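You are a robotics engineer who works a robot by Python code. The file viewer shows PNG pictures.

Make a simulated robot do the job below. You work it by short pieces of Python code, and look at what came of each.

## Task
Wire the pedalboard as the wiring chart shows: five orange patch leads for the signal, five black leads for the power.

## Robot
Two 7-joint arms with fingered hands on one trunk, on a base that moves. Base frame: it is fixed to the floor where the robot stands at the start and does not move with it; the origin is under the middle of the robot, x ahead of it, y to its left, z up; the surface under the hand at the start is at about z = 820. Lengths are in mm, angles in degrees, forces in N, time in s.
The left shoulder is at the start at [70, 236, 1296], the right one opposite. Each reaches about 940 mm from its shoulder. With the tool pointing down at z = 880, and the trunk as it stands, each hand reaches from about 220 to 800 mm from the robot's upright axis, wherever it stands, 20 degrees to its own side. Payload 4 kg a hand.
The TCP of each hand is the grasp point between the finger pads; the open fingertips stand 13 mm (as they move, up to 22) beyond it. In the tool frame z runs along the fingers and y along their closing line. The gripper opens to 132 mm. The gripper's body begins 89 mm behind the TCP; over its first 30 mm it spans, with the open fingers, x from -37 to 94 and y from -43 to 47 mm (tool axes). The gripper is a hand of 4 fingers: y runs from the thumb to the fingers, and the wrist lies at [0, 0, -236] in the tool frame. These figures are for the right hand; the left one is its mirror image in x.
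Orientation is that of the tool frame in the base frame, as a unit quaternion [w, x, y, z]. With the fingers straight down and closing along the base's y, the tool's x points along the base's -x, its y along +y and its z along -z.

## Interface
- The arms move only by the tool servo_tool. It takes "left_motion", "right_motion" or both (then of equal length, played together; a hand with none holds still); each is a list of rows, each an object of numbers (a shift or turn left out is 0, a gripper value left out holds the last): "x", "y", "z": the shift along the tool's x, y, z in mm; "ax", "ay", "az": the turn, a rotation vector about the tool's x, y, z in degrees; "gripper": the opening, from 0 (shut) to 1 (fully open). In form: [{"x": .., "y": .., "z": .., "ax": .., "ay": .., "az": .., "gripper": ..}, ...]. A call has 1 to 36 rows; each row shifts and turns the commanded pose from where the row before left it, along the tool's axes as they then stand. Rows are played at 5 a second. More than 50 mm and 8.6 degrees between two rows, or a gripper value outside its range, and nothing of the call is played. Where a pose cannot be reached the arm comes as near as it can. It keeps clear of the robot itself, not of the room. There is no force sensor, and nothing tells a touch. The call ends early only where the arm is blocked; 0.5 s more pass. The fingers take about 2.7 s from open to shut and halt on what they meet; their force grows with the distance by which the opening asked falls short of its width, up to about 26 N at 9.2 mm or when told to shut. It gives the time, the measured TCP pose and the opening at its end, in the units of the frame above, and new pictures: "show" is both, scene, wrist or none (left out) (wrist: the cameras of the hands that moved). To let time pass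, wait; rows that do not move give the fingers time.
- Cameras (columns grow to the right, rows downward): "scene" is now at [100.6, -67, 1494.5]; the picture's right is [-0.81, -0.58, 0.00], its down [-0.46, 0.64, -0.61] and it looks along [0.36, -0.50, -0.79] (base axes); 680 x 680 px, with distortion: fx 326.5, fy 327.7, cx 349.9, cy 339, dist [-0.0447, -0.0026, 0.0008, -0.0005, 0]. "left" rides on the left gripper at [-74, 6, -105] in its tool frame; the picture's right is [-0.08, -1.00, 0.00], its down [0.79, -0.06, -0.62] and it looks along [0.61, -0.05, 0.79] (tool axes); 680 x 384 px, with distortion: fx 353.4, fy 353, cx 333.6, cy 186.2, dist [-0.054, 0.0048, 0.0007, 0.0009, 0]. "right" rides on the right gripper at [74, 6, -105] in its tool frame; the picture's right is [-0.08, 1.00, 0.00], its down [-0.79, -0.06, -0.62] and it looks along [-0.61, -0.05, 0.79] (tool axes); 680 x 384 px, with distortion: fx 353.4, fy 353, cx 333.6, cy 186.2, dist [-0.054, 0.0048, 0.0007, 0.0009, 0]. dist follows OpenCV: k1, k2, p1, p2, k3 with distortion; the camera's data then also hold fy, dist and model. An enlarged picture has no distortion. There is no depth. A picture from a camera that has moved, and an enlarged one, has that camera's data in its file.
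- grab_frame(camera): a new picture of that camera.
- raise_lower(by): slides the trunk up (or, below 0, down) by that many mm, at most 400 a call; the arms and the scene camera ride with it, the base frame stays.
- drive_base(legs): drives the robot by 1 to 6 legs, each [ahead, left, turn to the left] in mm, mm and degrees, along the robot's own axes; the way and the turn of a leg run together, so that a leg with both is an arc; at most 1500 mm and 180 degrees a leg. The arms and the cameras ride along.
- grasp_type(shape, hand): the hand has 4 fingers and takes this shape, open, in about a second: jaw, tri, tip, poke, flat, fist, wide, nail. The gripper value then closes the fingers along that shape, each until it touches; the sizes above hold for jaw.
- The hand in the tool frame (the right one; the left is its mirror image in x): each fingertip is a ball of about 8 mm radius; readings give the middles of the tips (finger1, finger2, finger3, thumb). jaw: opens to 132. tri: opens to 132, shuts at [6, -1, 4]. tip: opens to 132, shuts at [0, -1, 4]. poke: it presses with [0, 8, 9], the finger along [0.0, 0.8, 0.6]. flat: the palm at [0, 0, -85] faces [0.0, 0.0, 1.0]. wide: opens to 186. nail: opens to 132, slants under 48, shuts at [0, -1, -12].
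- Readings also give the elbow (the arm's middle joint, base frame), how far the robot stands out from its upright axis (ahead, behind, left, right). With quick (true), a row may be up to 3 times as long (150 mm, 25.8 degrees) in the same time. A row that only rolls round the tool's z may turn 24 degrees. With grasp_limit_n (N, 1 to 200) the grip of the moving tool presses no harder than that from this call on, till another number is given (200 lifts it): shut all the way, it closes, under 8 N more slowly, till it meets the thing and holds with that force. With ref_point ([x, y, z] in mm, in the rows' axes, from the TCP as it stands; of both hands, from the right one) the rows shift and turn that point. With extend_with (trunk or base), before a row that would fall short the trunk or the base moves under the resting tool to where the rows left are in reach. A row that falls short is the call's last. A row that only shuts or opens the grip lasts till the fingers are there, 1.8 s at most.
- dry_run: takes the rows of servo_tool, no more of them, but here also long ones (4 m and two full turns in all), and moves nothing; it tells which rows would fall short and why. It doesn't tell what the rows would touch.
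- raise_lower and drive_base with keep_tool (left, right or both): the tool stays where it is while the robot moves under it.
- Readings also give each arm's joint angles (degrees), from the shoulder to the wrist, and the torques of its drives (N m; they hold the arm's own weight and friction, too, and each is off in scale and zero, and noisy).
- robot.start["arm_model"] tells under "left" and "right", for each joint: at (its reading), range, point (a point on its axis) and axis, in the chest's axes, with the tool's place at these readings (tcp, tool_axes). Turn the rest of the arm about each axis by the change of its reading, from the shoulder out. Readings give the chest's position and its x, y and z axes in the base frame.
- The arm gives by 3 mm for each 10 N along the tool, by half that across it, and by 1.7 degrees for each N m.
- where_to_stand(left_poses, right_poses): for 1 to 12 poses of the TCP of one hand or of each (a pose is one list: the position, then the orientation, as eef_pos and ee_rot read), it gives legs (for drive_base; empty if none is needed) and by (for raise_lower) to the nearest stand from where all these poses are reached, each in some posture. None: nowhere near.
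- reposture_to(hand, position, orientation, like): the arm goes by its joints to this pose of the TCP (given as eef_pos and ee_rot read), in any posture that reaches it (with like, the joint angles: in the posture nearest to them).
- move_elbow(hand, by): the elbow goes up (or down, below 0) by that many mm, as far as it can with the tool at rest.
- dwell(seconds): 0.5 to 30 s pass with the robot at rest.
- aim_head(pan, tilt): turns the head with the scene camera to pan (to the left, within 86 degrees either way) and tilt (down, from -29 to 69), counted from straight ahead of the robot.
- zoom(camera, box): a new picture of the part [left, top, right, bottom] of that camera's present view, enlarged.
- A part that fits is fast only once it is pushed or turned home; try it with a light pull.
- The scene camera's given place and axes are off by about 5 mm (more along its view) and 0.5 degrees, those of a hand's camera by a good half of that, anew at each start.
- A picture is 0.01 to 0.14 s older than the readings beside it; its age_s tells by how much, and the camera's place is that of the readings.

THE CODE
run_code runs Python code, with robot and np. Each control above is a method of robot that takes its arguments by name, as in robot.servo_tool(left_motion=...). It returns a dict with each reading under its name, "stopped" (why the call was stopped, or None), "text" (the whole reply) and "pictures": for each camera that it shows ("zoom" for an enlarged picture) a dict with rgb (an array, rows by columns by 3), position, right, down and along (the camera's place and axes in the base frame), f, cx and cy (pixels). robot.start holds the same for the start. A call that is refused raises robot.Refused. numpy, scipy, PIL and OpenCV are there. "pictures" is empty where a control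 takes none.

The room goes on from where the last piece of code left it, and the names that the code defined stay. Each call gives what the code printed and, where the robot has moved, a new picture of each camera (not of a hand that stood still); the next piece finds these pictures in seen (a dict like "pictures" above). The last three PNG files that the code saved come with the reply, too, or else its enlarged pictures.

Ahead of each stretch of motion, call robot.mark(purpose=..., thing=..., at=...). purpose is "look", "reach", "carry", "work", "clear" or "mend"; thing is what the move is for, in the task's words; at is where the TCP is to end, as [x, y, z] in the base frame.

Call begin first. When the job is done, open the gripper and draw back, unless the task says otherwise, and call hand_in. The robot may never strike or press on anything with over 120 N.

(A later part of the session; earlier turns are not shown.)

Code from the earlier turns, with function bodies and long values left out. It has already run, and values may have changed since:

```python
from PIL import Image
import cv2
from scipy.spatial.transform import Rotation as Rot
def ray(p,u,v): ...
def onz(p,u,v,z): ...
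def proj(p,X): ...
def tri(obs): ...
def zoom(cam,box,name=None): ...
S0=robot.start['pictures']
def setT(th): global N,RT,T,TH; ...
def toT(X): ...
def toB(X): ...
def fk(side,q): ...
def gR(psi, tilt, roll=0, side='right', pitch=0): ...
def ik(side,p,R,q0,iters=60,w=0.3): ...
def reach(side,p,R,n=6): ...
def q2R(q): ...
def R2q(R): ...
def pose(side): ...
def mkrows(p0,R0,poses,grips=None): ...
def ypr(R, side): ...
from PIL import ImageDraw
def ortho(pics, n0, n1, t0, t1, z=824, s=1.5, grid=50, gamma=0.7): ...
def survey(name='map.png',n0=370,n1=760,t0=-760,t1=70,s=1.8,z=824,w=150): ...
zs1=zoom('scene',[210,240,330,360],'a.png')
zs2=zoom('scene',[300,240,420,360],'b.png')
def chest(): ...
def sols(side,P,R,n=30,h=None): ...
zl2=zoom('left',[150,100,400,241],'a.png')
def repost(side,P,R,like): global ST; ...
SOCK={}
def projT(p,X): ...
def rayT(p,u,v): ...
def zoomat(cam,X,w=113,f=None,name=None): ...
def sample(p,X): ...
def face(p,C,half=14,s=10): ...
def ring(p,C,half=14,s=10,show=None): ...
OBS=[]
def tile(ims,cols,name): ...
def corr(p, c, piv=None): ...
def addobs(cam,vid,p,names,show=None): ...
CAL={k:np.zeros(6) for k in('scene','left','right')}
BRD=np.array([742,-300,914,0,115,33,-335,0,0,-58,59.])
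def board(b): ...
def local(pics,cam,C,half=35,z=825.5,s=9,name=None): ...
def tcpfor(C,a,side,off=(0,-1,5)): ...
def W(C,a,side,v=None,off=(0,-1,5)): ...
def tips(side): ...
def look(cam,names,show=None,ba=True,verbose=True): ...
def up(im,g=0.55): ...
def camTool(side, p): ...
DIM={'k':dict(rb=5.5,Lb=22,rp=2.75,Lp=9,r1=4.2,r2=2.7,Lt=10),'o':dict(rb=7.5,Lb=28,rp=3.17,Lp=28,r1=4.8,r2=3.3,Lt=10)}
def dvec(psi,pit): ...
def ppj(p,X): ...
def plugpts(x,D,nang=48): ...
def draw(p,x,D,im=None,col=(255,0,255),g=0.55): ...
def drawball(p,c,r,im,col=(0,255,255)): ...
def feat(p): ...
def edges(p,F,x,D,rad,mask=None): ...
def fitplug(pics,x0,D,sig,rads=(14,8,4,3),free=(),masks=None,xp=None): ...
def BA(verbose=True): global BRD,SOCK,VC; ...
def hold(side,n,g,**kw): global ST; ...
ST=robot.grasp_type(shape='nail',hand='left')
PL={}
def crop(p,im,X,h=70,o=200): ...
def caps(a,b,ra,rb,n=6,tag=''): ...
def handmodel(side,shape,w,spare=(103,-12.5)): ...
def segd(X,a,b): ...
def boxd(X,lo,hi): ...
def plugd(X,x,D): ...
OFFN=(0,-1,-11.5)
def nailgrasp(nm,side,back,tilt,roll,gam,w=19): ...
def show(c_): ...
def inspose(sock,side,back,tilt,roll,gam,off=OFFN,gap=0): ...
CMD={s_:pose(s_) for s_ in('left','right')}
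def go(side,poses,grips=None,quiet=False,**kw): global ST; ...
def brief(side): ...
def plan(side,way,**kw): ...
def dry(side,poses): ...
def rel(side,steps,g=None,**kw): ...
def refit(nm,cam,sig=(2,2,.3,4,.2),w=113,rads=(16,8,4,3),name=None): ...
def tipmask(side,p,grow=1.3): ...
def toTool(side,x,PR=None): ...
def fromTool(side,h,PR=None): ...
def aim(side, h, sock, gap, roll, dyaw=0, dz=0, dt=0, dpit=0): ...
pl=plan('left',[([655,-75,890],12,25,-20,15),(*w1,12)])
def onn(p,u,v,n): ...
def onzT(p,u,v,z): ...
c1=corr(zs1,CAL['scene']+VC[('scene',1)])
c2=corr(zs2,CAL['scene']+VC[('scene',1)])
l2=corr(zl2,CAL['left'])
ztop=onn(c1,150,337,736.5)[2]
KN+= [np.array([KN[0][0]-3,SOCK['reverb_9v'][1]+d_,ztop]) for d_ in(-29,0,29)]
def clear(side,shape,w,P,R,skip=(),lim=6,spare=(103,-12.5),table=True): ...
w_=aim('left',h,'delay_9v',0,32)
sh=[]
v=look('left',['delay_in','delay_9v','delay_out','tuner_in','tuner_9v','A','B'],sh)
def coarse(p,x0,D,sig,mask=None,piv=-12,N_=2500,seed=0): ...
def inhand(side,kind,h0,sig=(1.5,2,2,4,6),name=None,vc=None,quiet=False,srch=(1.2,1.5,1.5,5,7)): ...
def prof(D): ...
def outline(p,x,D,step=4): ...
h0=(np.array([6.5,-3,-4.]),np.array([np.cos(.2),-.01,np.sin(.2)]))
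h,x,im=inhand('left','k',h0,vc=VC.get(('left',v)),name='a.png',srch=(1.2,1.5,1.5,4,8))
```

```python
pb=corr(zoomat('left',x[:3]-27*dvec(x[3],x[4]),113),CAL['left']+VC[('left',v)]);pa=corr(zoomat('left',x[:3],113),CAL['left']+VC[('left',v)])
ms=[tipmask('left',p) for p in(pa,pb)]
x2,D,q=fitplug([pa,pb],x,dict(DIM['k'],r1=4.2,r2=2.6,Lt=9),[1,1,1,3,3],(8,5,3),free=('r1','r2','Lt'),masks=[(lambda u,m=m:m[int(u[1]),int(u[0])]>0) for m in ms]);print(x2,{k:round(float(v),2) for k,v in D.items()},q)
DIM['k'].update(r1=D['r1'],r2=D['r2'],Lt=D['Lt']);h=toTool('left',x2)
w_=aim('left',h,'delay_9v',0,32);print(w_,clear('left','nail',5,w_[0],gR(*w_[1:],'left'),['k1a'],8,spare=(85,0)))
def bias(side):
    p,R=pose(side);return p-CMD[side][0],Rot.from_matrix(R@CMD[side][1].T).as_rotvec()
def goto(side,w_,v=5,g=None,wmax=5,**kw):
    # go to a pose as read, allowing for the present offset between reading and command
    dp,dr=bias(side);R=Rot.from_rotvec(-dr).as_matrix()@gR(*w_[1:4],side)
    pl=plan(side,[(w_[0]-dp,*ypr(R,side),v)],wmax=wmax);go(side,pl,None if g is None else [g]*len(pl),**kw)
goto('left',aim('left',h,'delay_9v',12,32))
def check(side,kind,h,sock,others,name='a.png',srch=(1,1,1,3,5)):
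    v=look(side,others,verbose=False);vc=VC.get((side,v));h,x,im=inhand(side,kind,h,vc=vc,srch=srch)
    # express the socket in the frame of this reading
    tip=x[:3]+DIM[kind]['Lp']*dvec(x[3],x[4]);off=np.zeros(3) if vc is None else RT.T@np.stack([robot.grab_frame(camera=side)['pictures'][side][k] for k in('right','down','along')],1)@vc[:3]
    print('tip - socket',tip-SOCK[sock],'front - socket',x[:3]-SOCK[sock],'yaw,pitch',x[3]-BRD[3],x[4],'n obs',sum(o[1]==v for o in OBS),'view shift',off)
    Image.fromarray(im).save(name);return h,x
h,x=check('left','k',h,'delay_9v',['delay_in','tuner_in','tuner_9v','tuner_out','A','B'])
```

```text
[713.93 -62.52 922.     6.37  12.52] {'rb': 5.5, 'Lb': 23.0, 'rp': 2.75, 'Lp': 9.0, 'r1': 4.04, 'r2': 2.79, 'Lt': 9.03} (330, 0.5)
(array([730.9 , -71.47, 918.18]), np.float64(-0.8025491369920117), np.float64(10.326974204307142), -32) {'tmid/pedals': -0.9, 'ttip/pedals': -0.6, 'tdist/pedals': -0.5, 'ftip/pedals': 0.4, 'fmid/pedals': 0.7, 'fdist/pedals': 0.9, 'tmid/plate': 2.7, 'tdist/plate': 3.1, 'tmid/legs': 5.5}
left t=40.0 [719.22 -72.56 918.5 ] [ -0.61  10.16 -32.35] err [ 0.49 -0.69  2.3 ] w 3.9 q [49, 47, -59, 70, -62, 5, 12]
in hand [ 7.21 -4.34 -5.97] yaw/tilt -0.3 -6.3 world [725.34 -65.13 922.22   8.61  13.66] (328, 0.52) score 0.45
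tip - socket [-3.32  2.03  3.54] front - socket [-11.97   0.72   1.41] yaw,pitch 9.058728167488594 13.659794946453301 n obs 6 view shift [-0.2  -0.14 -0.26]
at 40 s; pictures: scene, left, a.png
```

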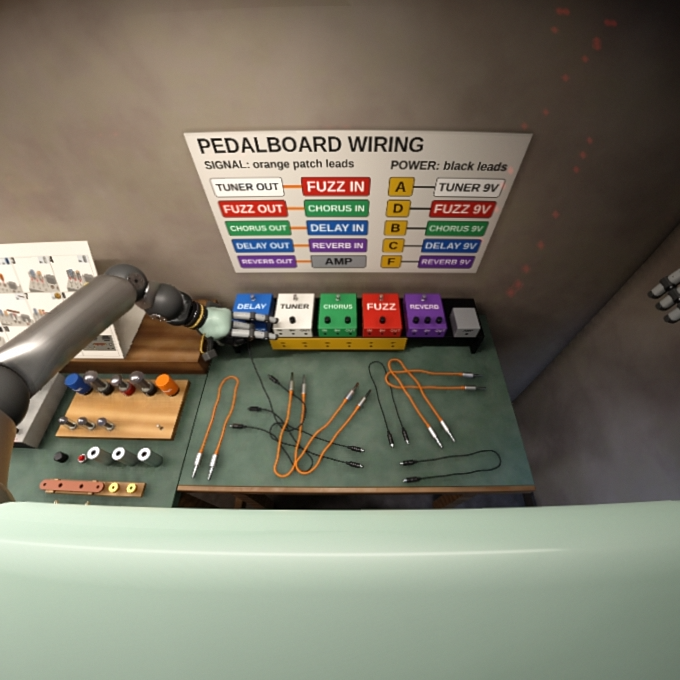

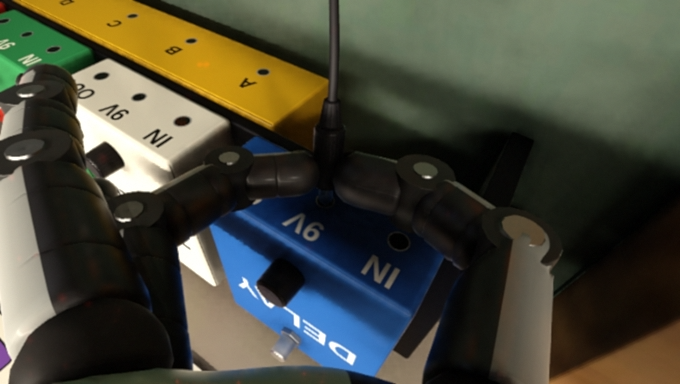

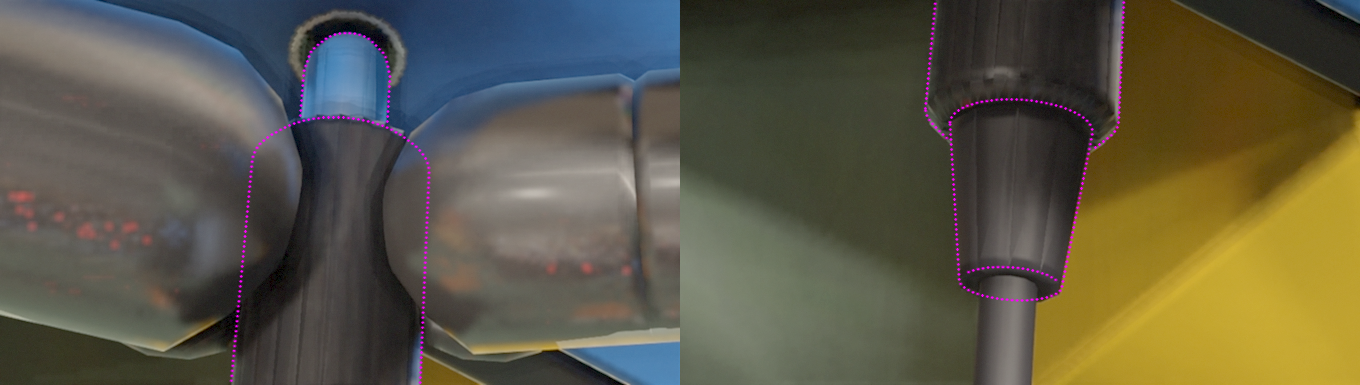

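```python
robot.mark(purpose='work',thing='black plug into DELAY 9V',at=list(toB([731,-71,918])))
def tipc(x,kind): return x[:3]+(DIM[kind]['Lp']-DIM[kind]['rp'])*dvec(x[3],x[4])
e=SOCK['delay_9v']-tipc(x,'k');print(e)
rel('left',[(1,e[1],e[2]),(2.5,0,0)])
h,x=check('left','k',h,'delay_9v',['delay_in','tuner_in','tuner_9v','A']);print(tipc(x,'k')-SOCK['delay_9v'])
```

```text
[ 5.96 -1.63 -2.89]
left t=40.7 [722.87 -74.28 914.8 ] [ -0.61  10.16 -32.35] err [ 0.64 -0.77  1.49] w 4.0 q [49, 46, -60, 68, -62, 5, 12]
in hand [ 5.83 -3.84 -6.91] yaw/tilt -0.6 -17.2 world [727.47 -66.89 919.36  15.35  22.49] (314, 0.47) score 0.49
tip - socket [-1.71  1.08  1.86] front - socket [-9.73 -1.13 -1.58] yaw,pitch 15.773270609638942 22.48878680074191 n obs 4 view shift [ 0.32  0.04 -0.12]
[-4.16  0.4   0.81]
at 41 s; pictures: scene, left, a.png
```

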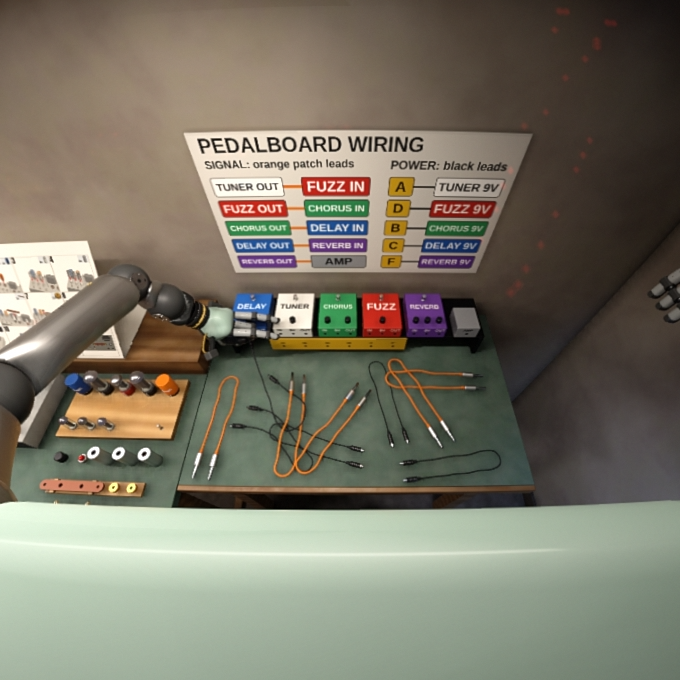

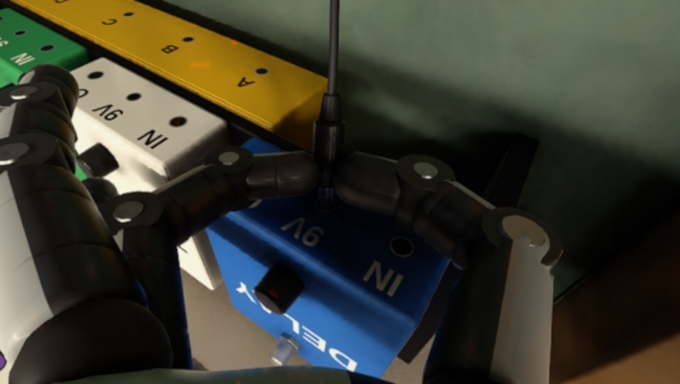

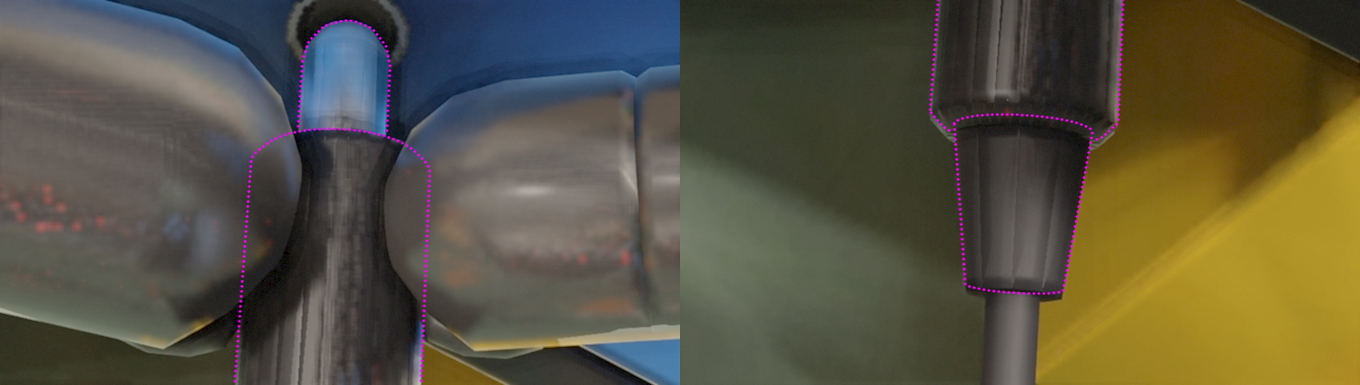

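```python
hold('left',3,0.0,grasp_limit_n=12);print(ST['left_fingertips'])
h,x=check('left','k',h,'delay_9v',['delay_in','tuner_in','tuner_9v','A']);print(tipc(x,'k')-SOCK['delay_9v'])
```

```text
left t=41.5 [721.51 -73.88 913.7 ] [ -0.61  10.16 -32.35] err [-0.72 -0.37  0.39] w 3.1 q [49, 46, -60, 68, -62, 5, 11]
[[-23.1, 83.2, 1.2], [-0.1, 9.5, -9.9], [23.1, 83.6, 1.5], [0.1, -13.0, -11.8]]
in hand [ 7.28 -3.09 -7.45] yaw/tilt 0.5 -19.4 world [727.43 -66.72 919.33  15.8   24.92] (299, 0.53) score 0.44
tip - socket [-1.88  1.25  2.11] front - socket [-9.73 -0.97 -1.68] yaw,pitch 16.203199296191727 24.917928100785065 n obs 4 view shift [ 0.13  0.06 -0.09]
[-4.28  0.57  0.96]
at 42 s; pictures: scene, a.png
```

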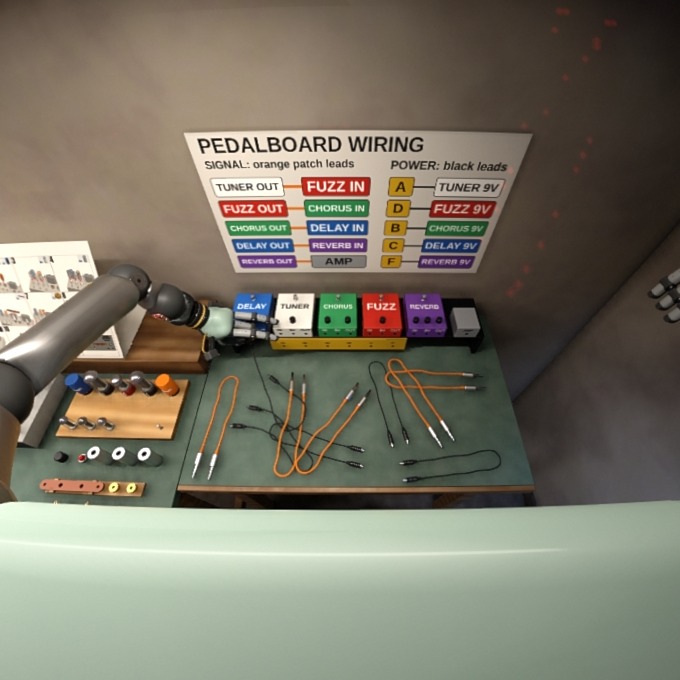

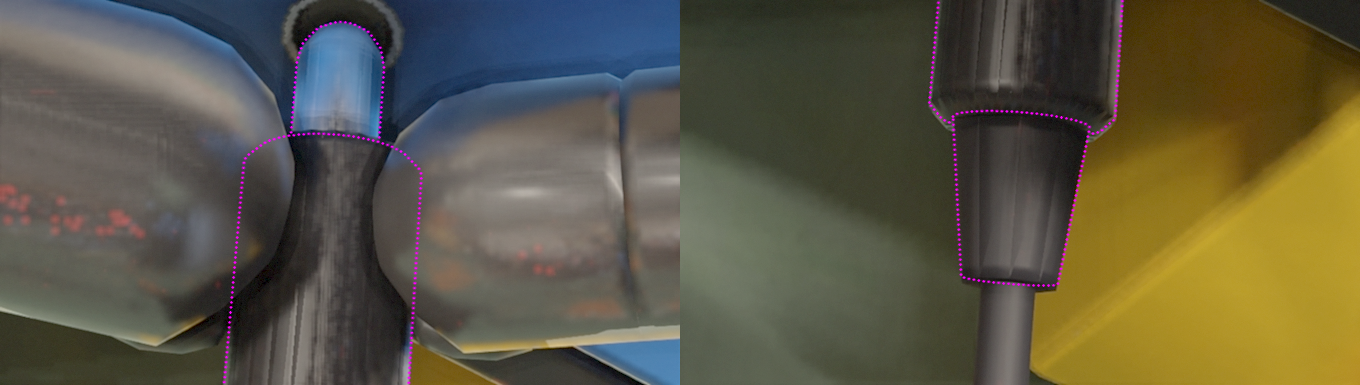

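```python
def mount(side):
    sx=1 if side=='right' else -1;Rs=[];ps=[]
    return sx
MOUNT={}
for s_,sx in(('left',-1),('right',1)):
    p=S0[s_];Rc_=np.stack([p['right'],p['down'],p['along']],1)
    al=np.array([-0.6138*sx,-0.0483,0.788]);rt=np.array([-0.0774,0.997*sx,0.0]);rt-=al*(rt@al)/(al@al);al/=np.linalg.norm(al);rt/=np.linalg.norm(rt)
    MOUNT[s_]=(np.array([74.*sx,6,-105]),np.stack([rt,np.cross(al,rt),al],1))
def campose(side,p=None):
    p=p or robot.grab_frame(camera=side)['pictures'][side];Rc_=RT.T@np.stack([p['right'],p['down'],p['along']],1);U,_,Vt=np.linalg.svd(Rc_);R=U@Vt@MOUNT[side][1].T
    return toT(p['position'])-R@MOUNT[side][0],R
for s_ in('left','right'):
    P,R=campose(s_);print(P,np.array(ypr(R,s_)),pose(s_)[0],np.array(ypr(pose(s_)[1],s_)),CMD[s_][0])
rel('left',[(2,-.5,-1),(2.3,0,0),(1,1,1.6),(1,1,1.6)])
h,x=check('left','k',h,'delay_9v',['delay_in','tuner_in','tuner_9v','A'],srch=(1,1.5,1.5,7,9));print(tipc(x,'k')-SOCK['delay_9v'])
P,R=campose('left');print(P,np.array(ypr(R,'left')),pose('left')[0],CMD['left'][0])
```

```text
[722.43 -73.09 914.21] [ -0.67  10.29 -32.26] [721.51 -73.88 913.7 ] [ -0.61  10.16 -32.35] [722.23 -73.51 913.31]
[ 534.64 -860.37 1274.48] [-0.21 -0.    0.13] [ 535.83 -861.04 1273.9 ] [-0.16 -0.02  0.11] [ 536.07 -862.13 1273.6 ]
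left t=42.8 [727.99 -72.02 916.2 ] [ -0.72  10.17 -32.22] err [-0.53 -0.01  0.69] w 1.7 q [50, 45, -60, 66, -62, 6, 11]
in hand [ 4.43 -2.86 -4.21] yaw/tilt -0.9 -15.5 world [731.67 -67.02 918.84  14.42  20.94] (227, 0.71) score 0.35
tip - socket [2.51 0.91 1.15] front - socket [-5.63 -1.18 -2.07] yaw,pitch 14.851865692087257 20.944788748703836 n obs 4 view shift [-0.73  0.04 -0.11]
[0.02 0.27 0.17]
[729.06 -72.08 915.9 ] [ -0.68  10.17 -32.19] [727.99 -72.02 916.2 ] [728.53 -72.01 915.51]
at 43 s; pictures: scene, left, a.png
```

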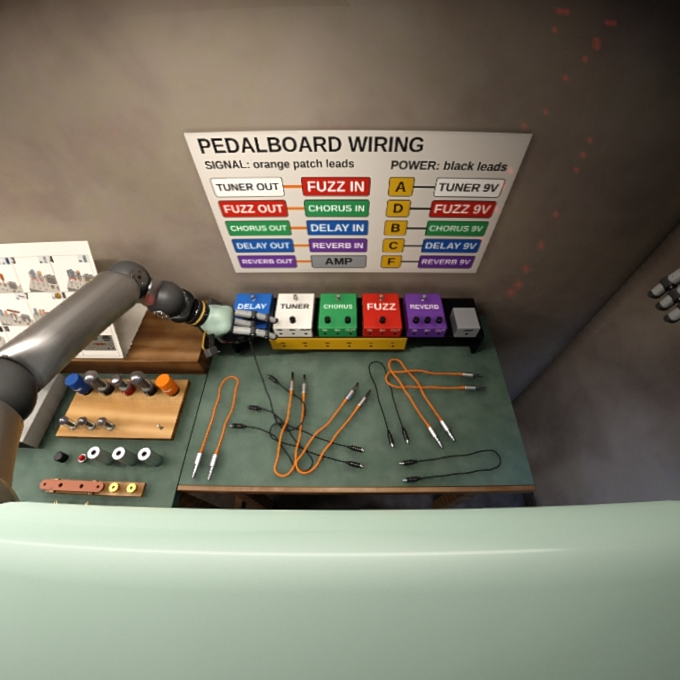

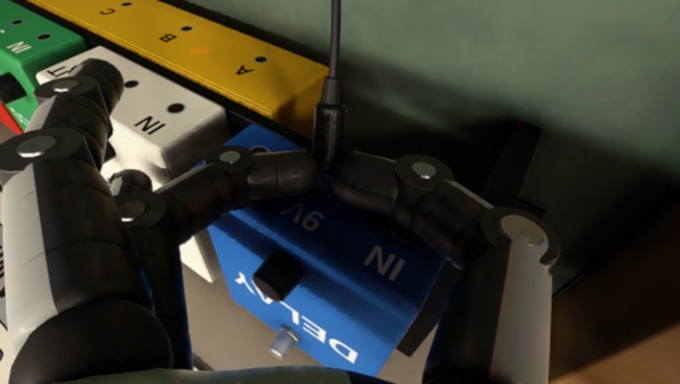

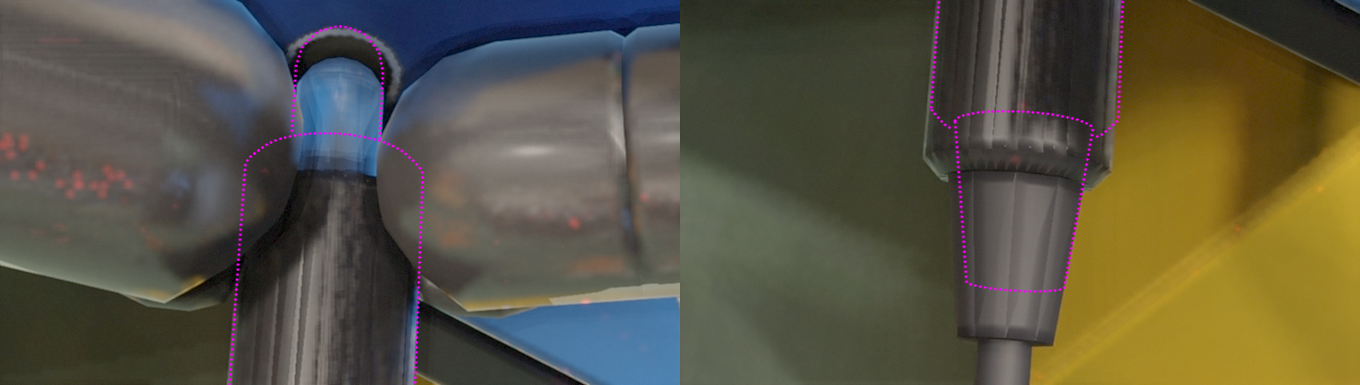

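```python
def pose(side,raw=False):
    if raw: return toT(ST[side+'_eef_pos']),RT.T@q2R(ST[side+'_ee_rot'])
    k=(side,ST['clock'])
    if k not in PC: PC[k]=campose(side)
    return PC[k]
PC={}
xg=np.array([728,-67.5,917.5,22,32.]);h=toTool('left',xg)
h,x=check('left','k',h,'delay_9v',['delay_in','tuner_in','tuner_9v','A'],srch=(2.5,2,2.5,8,10));print(tipc(x,'k')-SOCK['delay_9v'])
print(ST['left_fingertips'],tips('left'))
zoomat('scene',SOCK['delay_9v'],name='c.png')
```

```text
in hand [-0.  -2.6 -5.4] yaw/tilt -0.0 -20.7 world [728.17 -67.04 919.01  16.99  25.68] (347, 0.49) score 0.52
tip - socket [-1.5   1.23  2.08] front - socket [-9.26 -1.14 -1.82] yaw,pitch 17.438076331155827 25.677630747769435 n obs 4 view shift [-0.66 -0.04 -0.16]
[-3.87  0.51  0.89]
[[-23.7, 78.5, 2.8], [-0.1, 9.5, -9.9], [23.7, 78.1, 4.2], [0.1, -13.0, -11.8]] [[ 705.39 -141.93  951.84]
 [ 727.18  -74.91  929.19]
 [ 752.34 -138.43  957.55]
 [ 727.28  -54.86  918.82]]
at 43 s; pictures: a.png, c.png
```

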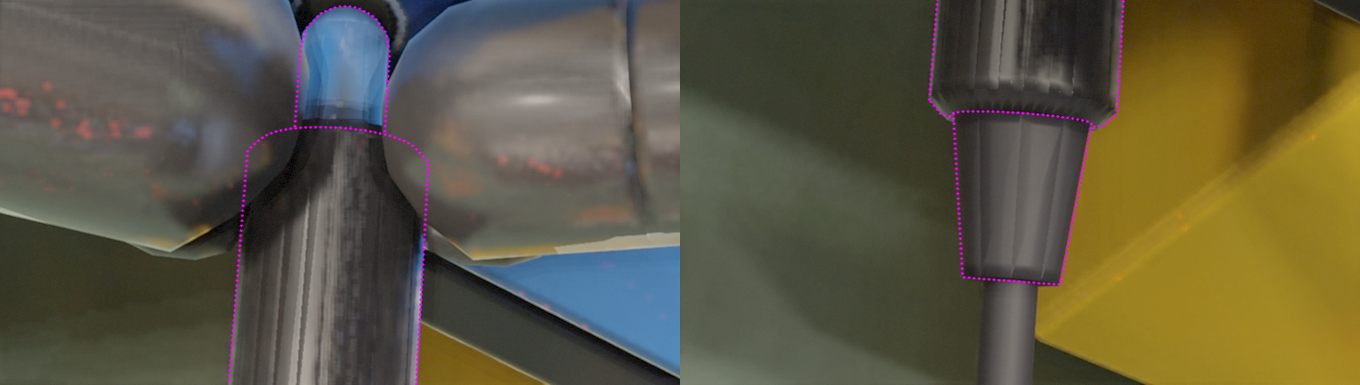

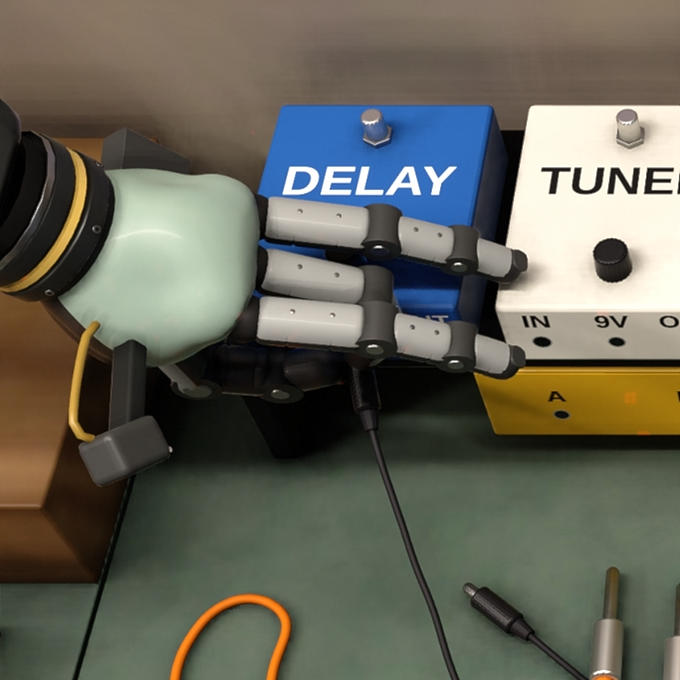

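```python
def survey(name='map.png',n0=370,n1=760,t0=-760,t1=70,s=1.8,z=824,w=113,mark=True):
    global SV
    f=corr(robot.grab_frame(camera='scene')['pictures']['scene'],CAL['scene'])
    c=proj(f,[toB([n,t,z]) for n in(n0,n1) for t in(t0,t1)]);a=np.maximum(c.min(0)-3,0);b=np.minimum(c.max(0)+3,679);SV=[]
    for u in np.arange(a[0],b[0]-20,w-30):
        for v in np.arange(a[1],b[1]-20,w-30):
            uu=min(u,680-w);vv=min(v,680-w);SV.append(corr(zoom('scene',[uu,vv,uu+w,vv+w]),CAL['scene']+VC[('scene',2)]))
    I=ortho(SV,n0,n1,t0,t1,z,s);d=ImageDraw.Draw(I)
    if mark:
        for nm,x in PL.items():
            u,v=(t1-x[1])*s,(n1-x[0])*s;d.ellipse([u-2,v-2,u+2,v+2],fill=(255,0,255));d.text((u+8,v-12),nm,fill=(0,255,255))
    I.save(name)
def locate(d,srch=(4,4,.05,8,.1),name='b.png'):
    ims=[]
    for nm,g in d.items():
        D=DIM[nm[0]];x0=PL[nm] if g is None else np.array([g[0],g[1],820+D['rb'],g[2],0.])
        p=corr(zoomat('scene',x0[:3]-5*dvec(x0[3],0)),CAL['scene']+VC[('scene',2)])
        x1,top=coarse(p,x0,D,srch);x,_,q=fitplug([p],x1,D,[2,2,.05,4,.1],rads=(4,3));PL[nm]=x;print(nm,x,q,'%.2f'%top)
        ims.append(crop(p,draw(p,x,D),x[:3]-5*dvec(x[3],0),90,240))
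    tile(ims,6,name)
survey(t0=-420,s=2.2)
```

```text
at 43 s; pictures: map.png
```

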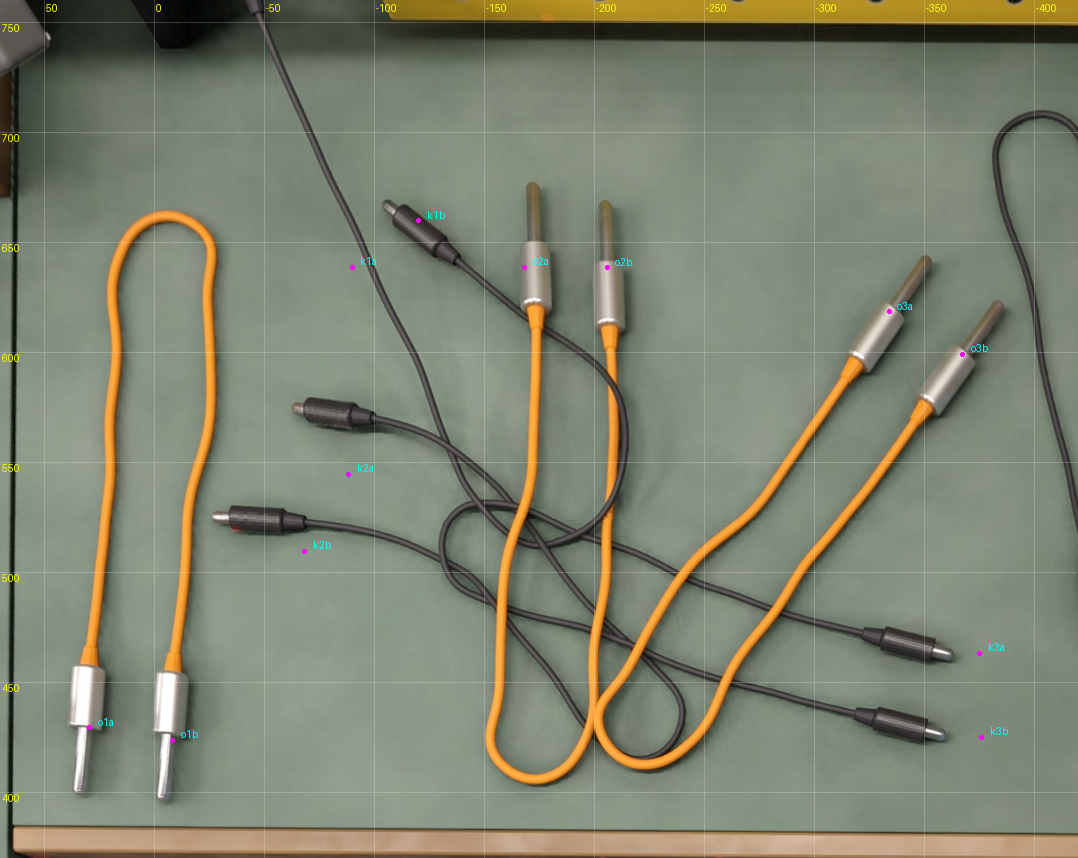

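```python
locate({'k1b':(662,-110,50),'k2a':(574,-70,82),'k2b':(525,-35,88),'k3a':(464,-353,-102),'k3b':(426,-350,-103),'o2a':(649,-172,1),'o2b':(641,-206,2),'o1a':(430,32,176),'o1b':(428,-6,176)})
OFFP=(0,-2,-5)   # where the plug's axis runs between the nails
a=(12,22,-10);wl=W([672,-50,838],a,'left',6,OFFP)
pl=plan('left',[([712,-71,912],-.7,12,-30,6),([685,-56,865],8,20,-16,12),wl]);print(len(pl),dry('left',pl))
print([clear('left','nail',3,P,R,['k1a'],3,spare=(78,3.5)) for P,R in pl[-3:]])
robot.mark(purpose='mend',thing='black power lead: set down to grip farther back',at=list(toB(wl[0])))
go('left',pl)
hold('left',1,0.145)
BOXL=[230,80,430,193];Image.fromarray(up(zoom('left',BOXL)['rgb'])).save('a.png')
```

```text
k1b [ 661.67 -111.98  825.54   51.51    0.08] (56, 0.46) 0.76
k2a [573.35 -70.05 825.5   81.75  -0.06] (55, 0.61) 0.66
k2b [524.45 -35.96 825.54  83.43  -0.03] (58, 0.73) 0.75
k3a [ 463.79 -353.73  825.54 -103.98    0.03] (66, 0.55) 0.73
k3b [ 426.52 -350.07  825.47 -106.47    0.06] (71, 0.7) 0.73
o2a [ 646.04 -173.24  826.76    1.67    0.03] (86, 0.43) 0.78
o2b [ 637.7  -206.23  826.73    2.28   -0.03] (87, 0.11) 0.79
o1a [428.86  30.1  826.74 175.7   -0.06] (109, 0.58) 0.82
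o1b [425.96  -7.75 826.74 175.87  -0.02] (109, 0.66) 0.81
15 every row is in reach
[{}, {}, {}]
left t=46.1 [673.84 -52.88 835.4 ] [ 12.02  21.95 -10.08] err [-0.57 -0.55  1.62] w 2.8 q [35, 50, -64, 91, -40, -35, 24]
left t=47.6 [673.77 -52.88 835.57] [ 11.98  21.99 -10.1 ] err [-0.64 -0.56  1.79] w 19.1 q [35, 50, -64, 91, -39, -35, 24]
at 48 s; pictures: scene, left, b.png, a.png
```

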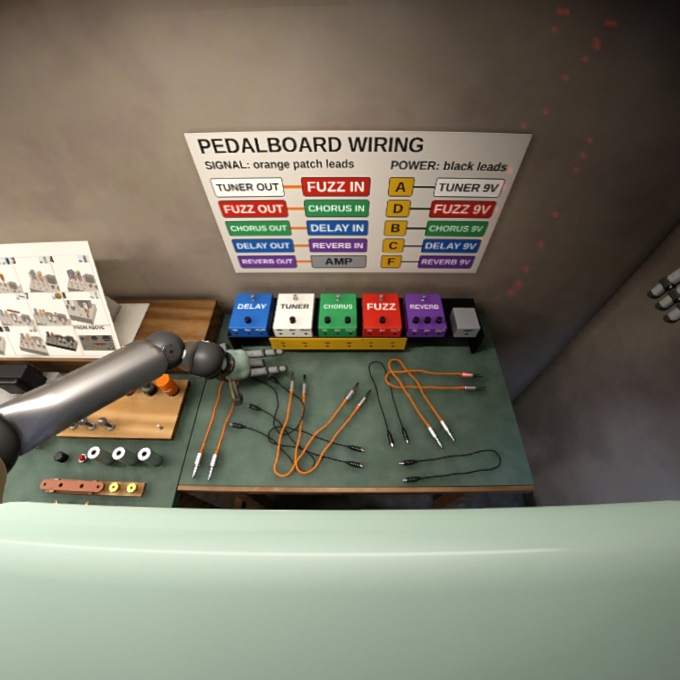

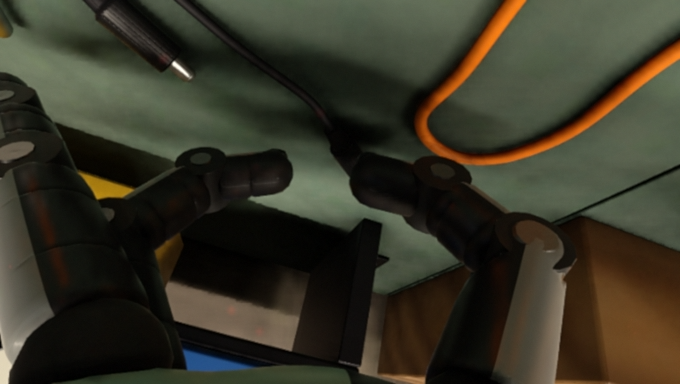

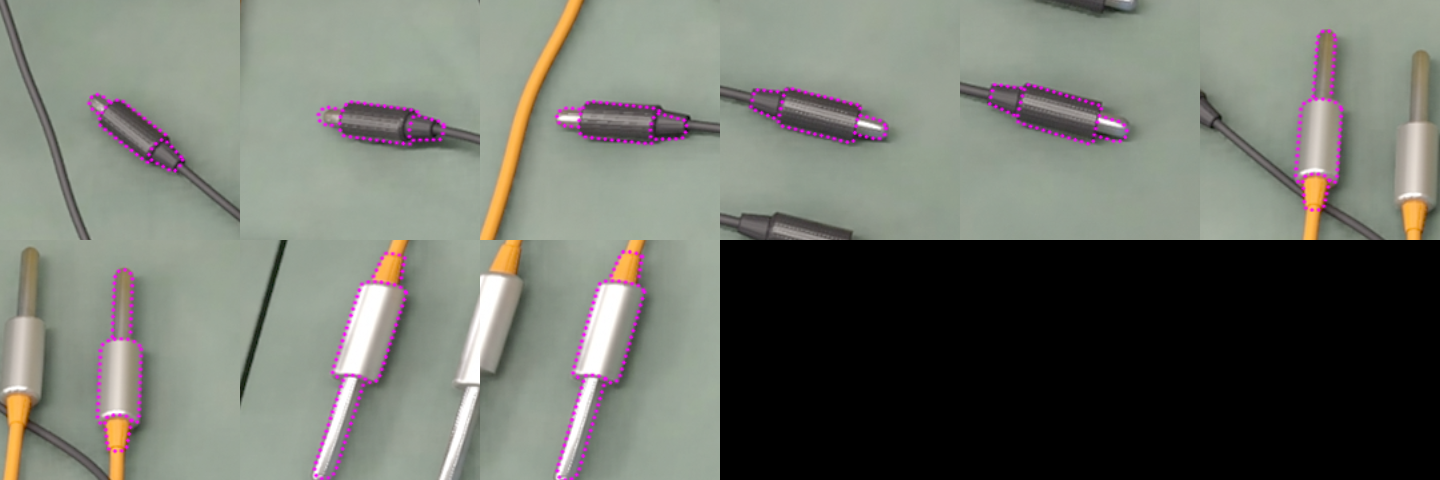

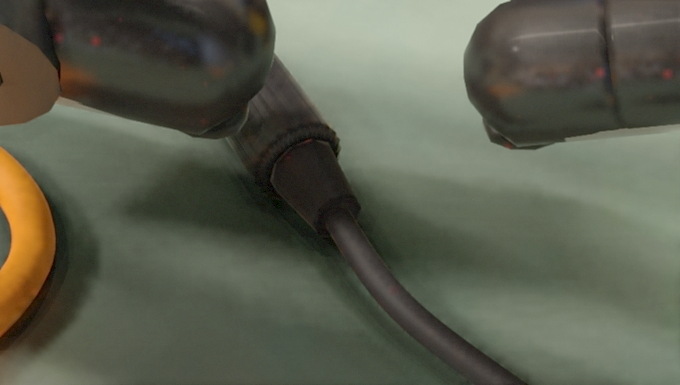

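```python
def refit(nm,side,guess=None,srch=(3,3,.1,6,.1),sig=(2,2,.4,4,.3),name=None,w=None):
    D=DIM[nm[0]];x0=PL[nm] if guess is None else np.array([guess[0],guess[1],820+D['rb'],guess[2],0.]);cal=CAL[side]
    f=corr(robot.grab_frame(camera=side)['pictures'][side],cal)
    dist=np.linalg.norm(toT(f['position'])-x0[:3]);w=w or int(max(113,(200 if nm[0]=='k' else 270)*135/dist))
    p=corr(zoomat(side,x0[:3]-(14 if nm[0]=='k' else 8)*dvec(x0[3],0),w,f),cal);m=tipmask(side,p)
    x1,top=coarse(p,x0,D,srch,m);x,_,q=fitplug([p],x1,D,sig,(6,4,3),masks=[lambda u:m[int(u[1]),int(u[0])]>0])
    print(nm,x,'moved',x-x0,q,'%.2f'%top);im=draw(p,x,D)[::-1,::-1]
    if name:Image.fromarray(im).save(name)
    return x,im
fl=corr(seen['left'],CAL['left']);b_=onzT(fl,331,135,825.5);r_=onzT(fl,344,150,825.5);print(b_,r_)
ps_=np.degrees(np.arctan2(*(r_-b_)[[1,0]]));g=b_+32*dvec(ps_,0)
x,im=refit('k1a','left',(g[0],g[1],ps_),srch=(4,4,.1,10,.1),name='a.png');PL['k1a']=x
for tilt,roll in[(10,2),(20,3.5),(25,5)]:
    C,a,P,R=nailgrasp('k1a','left',18,tilt,roll,0);print(tilt,roll,clear('left','nail',19,P,R,['k1a'],4))
```

```text
[671.15 -51.45 825.5 ] [677.58 -44.08 825.5 ]
k1a [690.39 -30.5  825.85  43.56  -0.01] moved [-1.8  -3.16  0.35 -5.31 -0.01] (147, 0.58) 0.29
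10 2 {'ttip/mat': 1.5, 'ftip/mat': 2.3, 'rear/supply': 2.5, 'rear/mat': 2.7, 'tdist/mat': 2.9, 'front/supply': 3.0, 'tmid/mat': 3.9}
20 3.5 {'ttip/mat': 1.3, 'rear/mat': 1.9, 'front/supply': 2.2, 'tdist/mat': 2.4, 'tmid/mat': 3.0, 'ftip/mat': 3.1, 'rear/supply': 3.1}
25 5 {'ttip/mat': 1.3, 'tdist/mat': 2.0, 'front/supply': 2.1, 'tmid/mat': 2.3, 'rear/supply': 2.3, 'rear/mat': 3.2}
at 48 s; pictures: a.png
```

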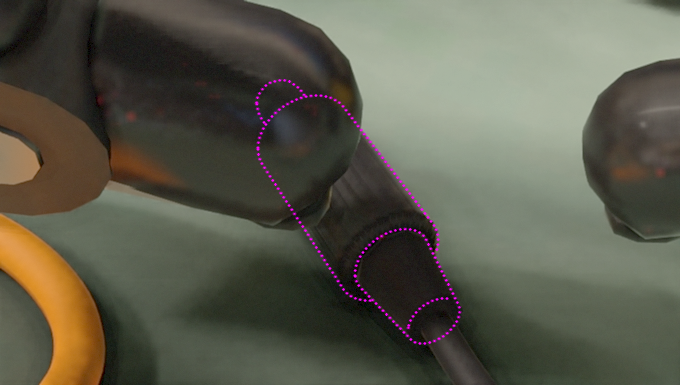

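```python
C,a,P,R=nailgrasp('k1a','left',15,20,3.5,PL['k1a'][3]-8,w=23);print(C,a,clear('left','nail',23,P,R,['k1a'],4))
dp,_=bias('left');print(dp)
pl=plan('left',[W(C+[0,0,9]-dp,a,'left',8,OFFN),W(C+[0,0,-1]-dp,a,'left',5,OFFN)])
go('left',pl,[0.175]*len(pl));print(tips('left'))
BOXL=[240,110,410,206];za=zoom('left',BOXL)
hold('left',2,0.025,grasp_limit_n=5);print(ST['left_fingertips'],tips('left'))
zb_=zoom('left',BOXL);tile([up(za['rgb']),up(zb_['rgb'])],2,'a.png')
```

```text
[679.53 -40.84 830.34] (np.float64(8.0), 20, -3.5) {'ttip/mat': 1.3, 'rear/mat': 2.0, 'tdist/mat': 2.4, 'tmid/mat': 3.0, 'ftip/mat': 3.4}
[-0.64 -0.56  1.79]
left t=49.2 [685.18 -42.16 819.03] [ 8.05 20.23 -3.61] err [ 0.89 -0.78  2.2 ] w 23.3 q [38, 46, -66, 84, -44, -36, 20]
[[ 675.24 -144.87  826.89]
 [ 684.37  -61.65  831.  ]
 [ 716.55 -138.42  842.71]
 [ 677.66  -21.98  829.98]]
left t=50.5 [685.57 -42.27 818.76] [ 8.02 20.19 -3.71] err [ 1.27 -0.9   1.92] w 7.4 q [38, 46, -66, 84, -44, -36, 20]
[[-23.3, 100.6, -10.3], [-0.3, 9.2, -11.6], [22.6, 99.3, -9.2], [0.7, -14.2, -13.1]] [[ 674.38 -145.12  826.88]
 [ 682.51  -51.27  830.11]
 [ 717.1  -136.83  841.58]
 [ 679.65  -27.98  830.35]]
at 50 s; pictures: scene, left, a.png
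```

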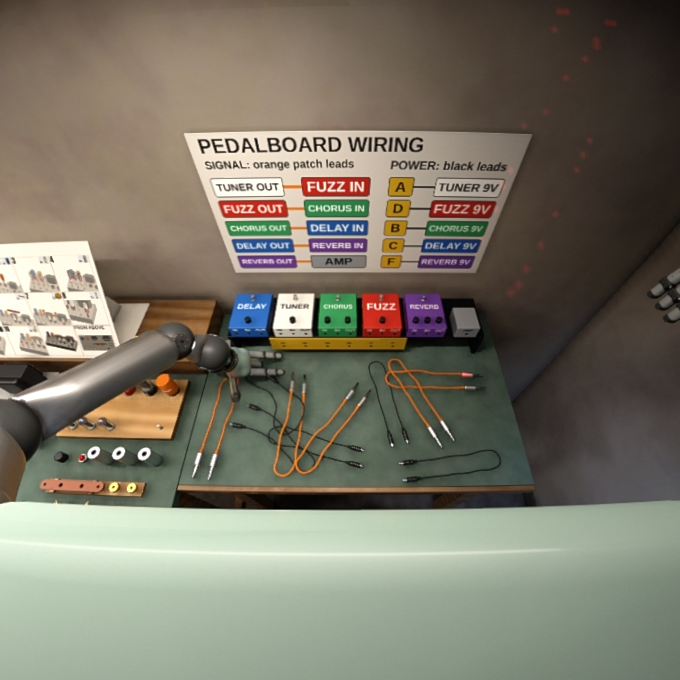

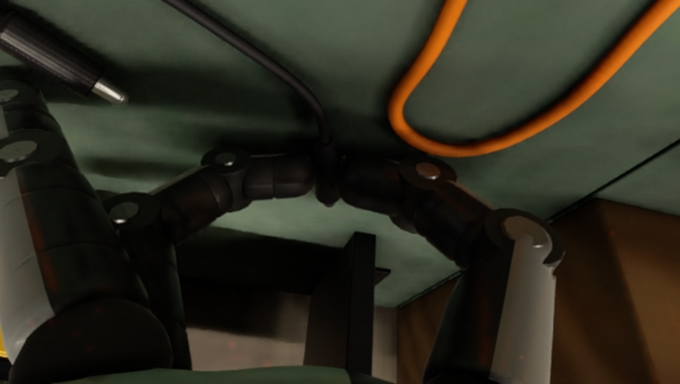

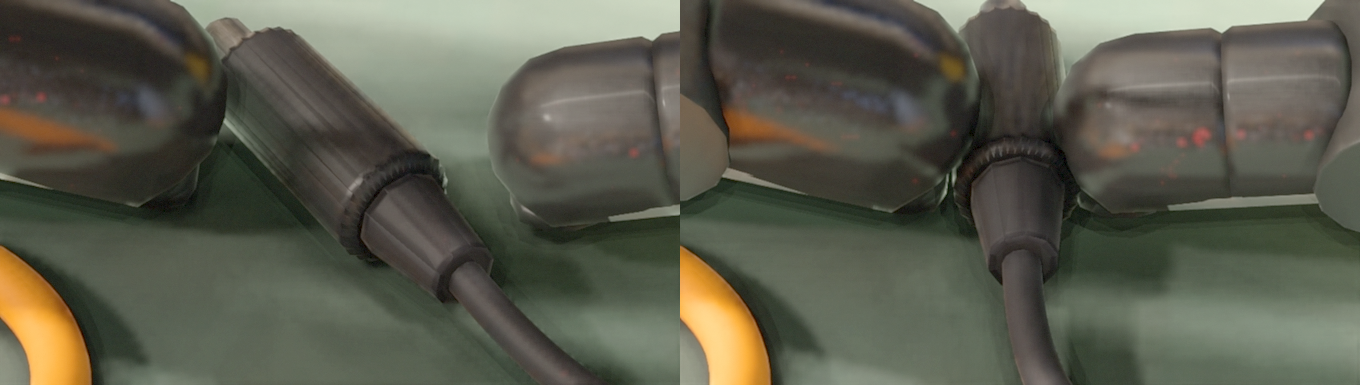

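```python
P,R=pose('left');xg=np.r_[(P+R@np.array([0,-2,-7]))+19*dvec(9,0),9,0];xg[2]=826
h,x,im0=inhand('left','k',toTool('left',xg),srch=(2.5,2,1.5,5,4))
robot.mark(purpose='carry',thing='black power lead to DELAY 9V',at=list(toB([722,-70,916])))
rel('left',[(0,0,5),(0,0,7),(0,0,8)],g=[None,None,None])
h,x,im1=inhand('left','k',h)
hold('left',2,0.0,grasp_limit_n=20);print(ST['left_fingertips'])
h,x,im2=inhand('left','k',h)
Image.fromarray(np.vstack([im0,im1,im2])).save('a.png')
```

```text
in hand [14.52 -4.12 -2.36] yaw/tilt -5.9 18.5 world [697.61 -35.95 825.7   13.99   1.28] (305, 0.55) score 0.36
left t=51.6 [686.02 -40.34 839.47] [ 8.06 20.2  -3.6 ] err [1.73 1.03 2.64] w 5.1 q [39, 48, -65, 87, -48, -37, 22]
in hand [13.41 -3.02 -2.09] yaw/tilt -1.2 17.4 world [697.28 -35.28 845.86   9.47   2.75] (307, 0.54) score 0.44
left t=52.5 [685.96 -40.3  839.23] [ 8.02 20.18 -3.58] err [1.67 1.07 2.4 ] w 3.8 q [39, 48, -65, 87, -48, -37, 22]
[[-23.0, 80.9, 2.7], [0.0, 8.5, -10.8], [22.4, 80.1, 3.3], [-0.6, -12.4, -11.4]]
in hand [13.51 -2.83 -1.71] yaw/tilt -1.1 17.1 world [697.48 -35.43 845.31   9.36   2.99] (246, 0.52) score 0.41
at 52 s; pictures: scene, left, a.png
```

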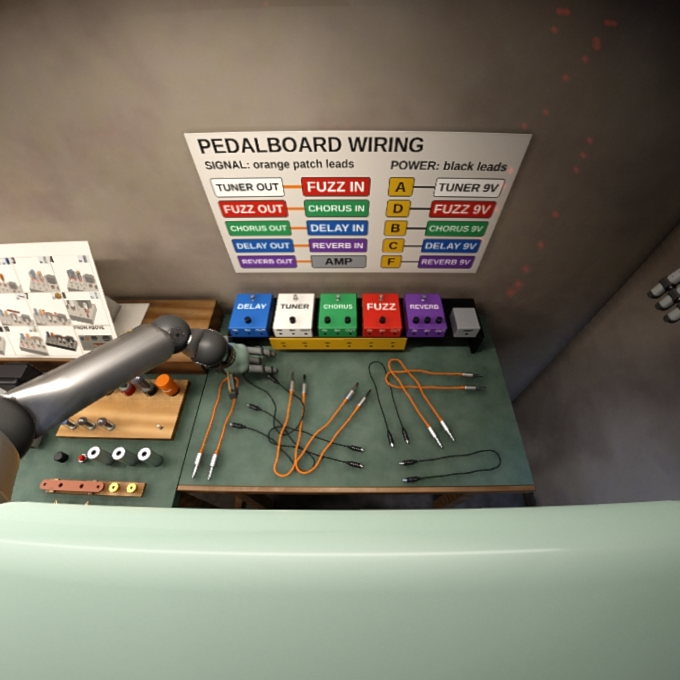

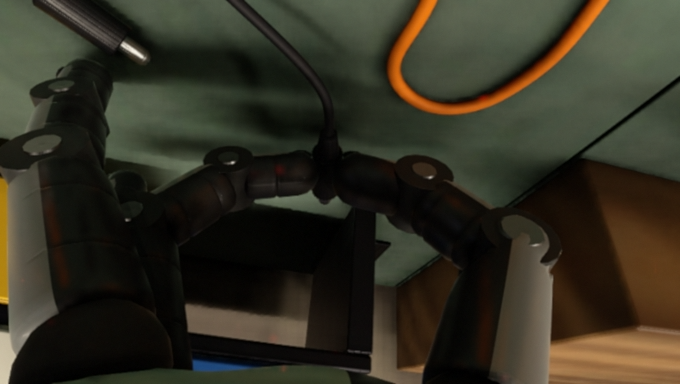

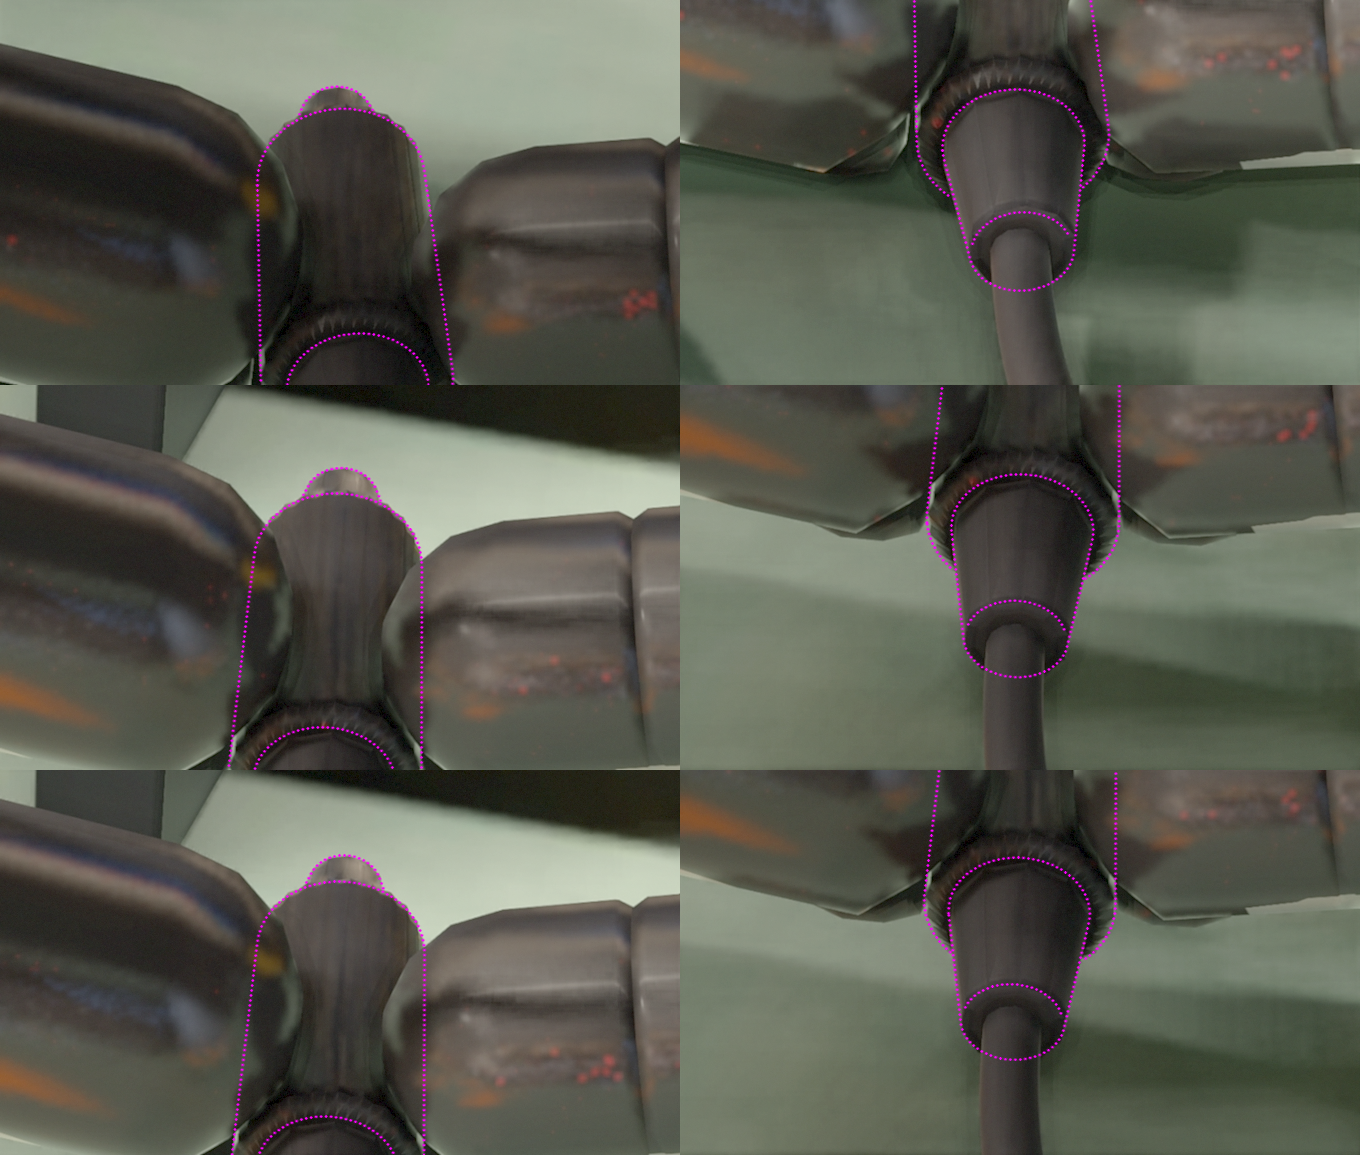

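```python
CMD['left']=pose('left')
w1=aim('left',h,'delay_9v',15,30);print(w1)
w0=aim('left',h,'delay_9v',0,30);print(clear('left','nail',4,w0[0],gR(*w0[1:],'left'),['k1a'],6,spare=(80,3)))
pl=plan('left',[([686,-52,875],3,19,-18,12),([695,-66,910],w1[1],w1[2],-29,10),(*w1,6)]);print(len(pl),[min(clear('left','nail',4,P,R,['k1a'],30,spare=(80,3)).values(),default=30) for P,R in pl])
go('left',pl)
h,x=check('left','k',h,'delay_9v',['delay_in','tuner_in','tuner_9v','A','B']);print(ST['left_fingertips'])
```

```text
(array([709.92, -70.73, 917.27]), np.float64(-1.7723750623535497), np.float64(17.76514117696942), -30)
{}
12 [10.8, 12.8, 14.8, 16.6, 17.6, 17.7, 16.8, 15.1, 13.3, 11.6, 9.9, 9.0]
left t=55.3 [708.29 -71.96 915.43] [ -1.91  17.78 -29.75] err [-1.63 -1.23 -1.84] w 3.6 q [42, 53, -57, 83, -52, -2, 15]
in hand [12.94 -2.55 -3.03] yaw/tilt -0.8 16.1 world [719.87 -66.74 920.1   -0.43   1.03] (249, 0.49) score 0.41
tip - socket [-8.62 -0.85 -0.52] front - socket [-17.62  -0.78  -0.68] yaw,pitch 0.02664088685318544 1.02895001468812 n obs 5 view shift [-0.38  0.14  0.57]
[[-22.8, 78.0, 3.1], [0.0, 8.5, -10.8], [23.2, 78.3, 3.3], [-0.6, -12.4, -11.4]]
at 56 s; pictures: scene, left, a.png
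```

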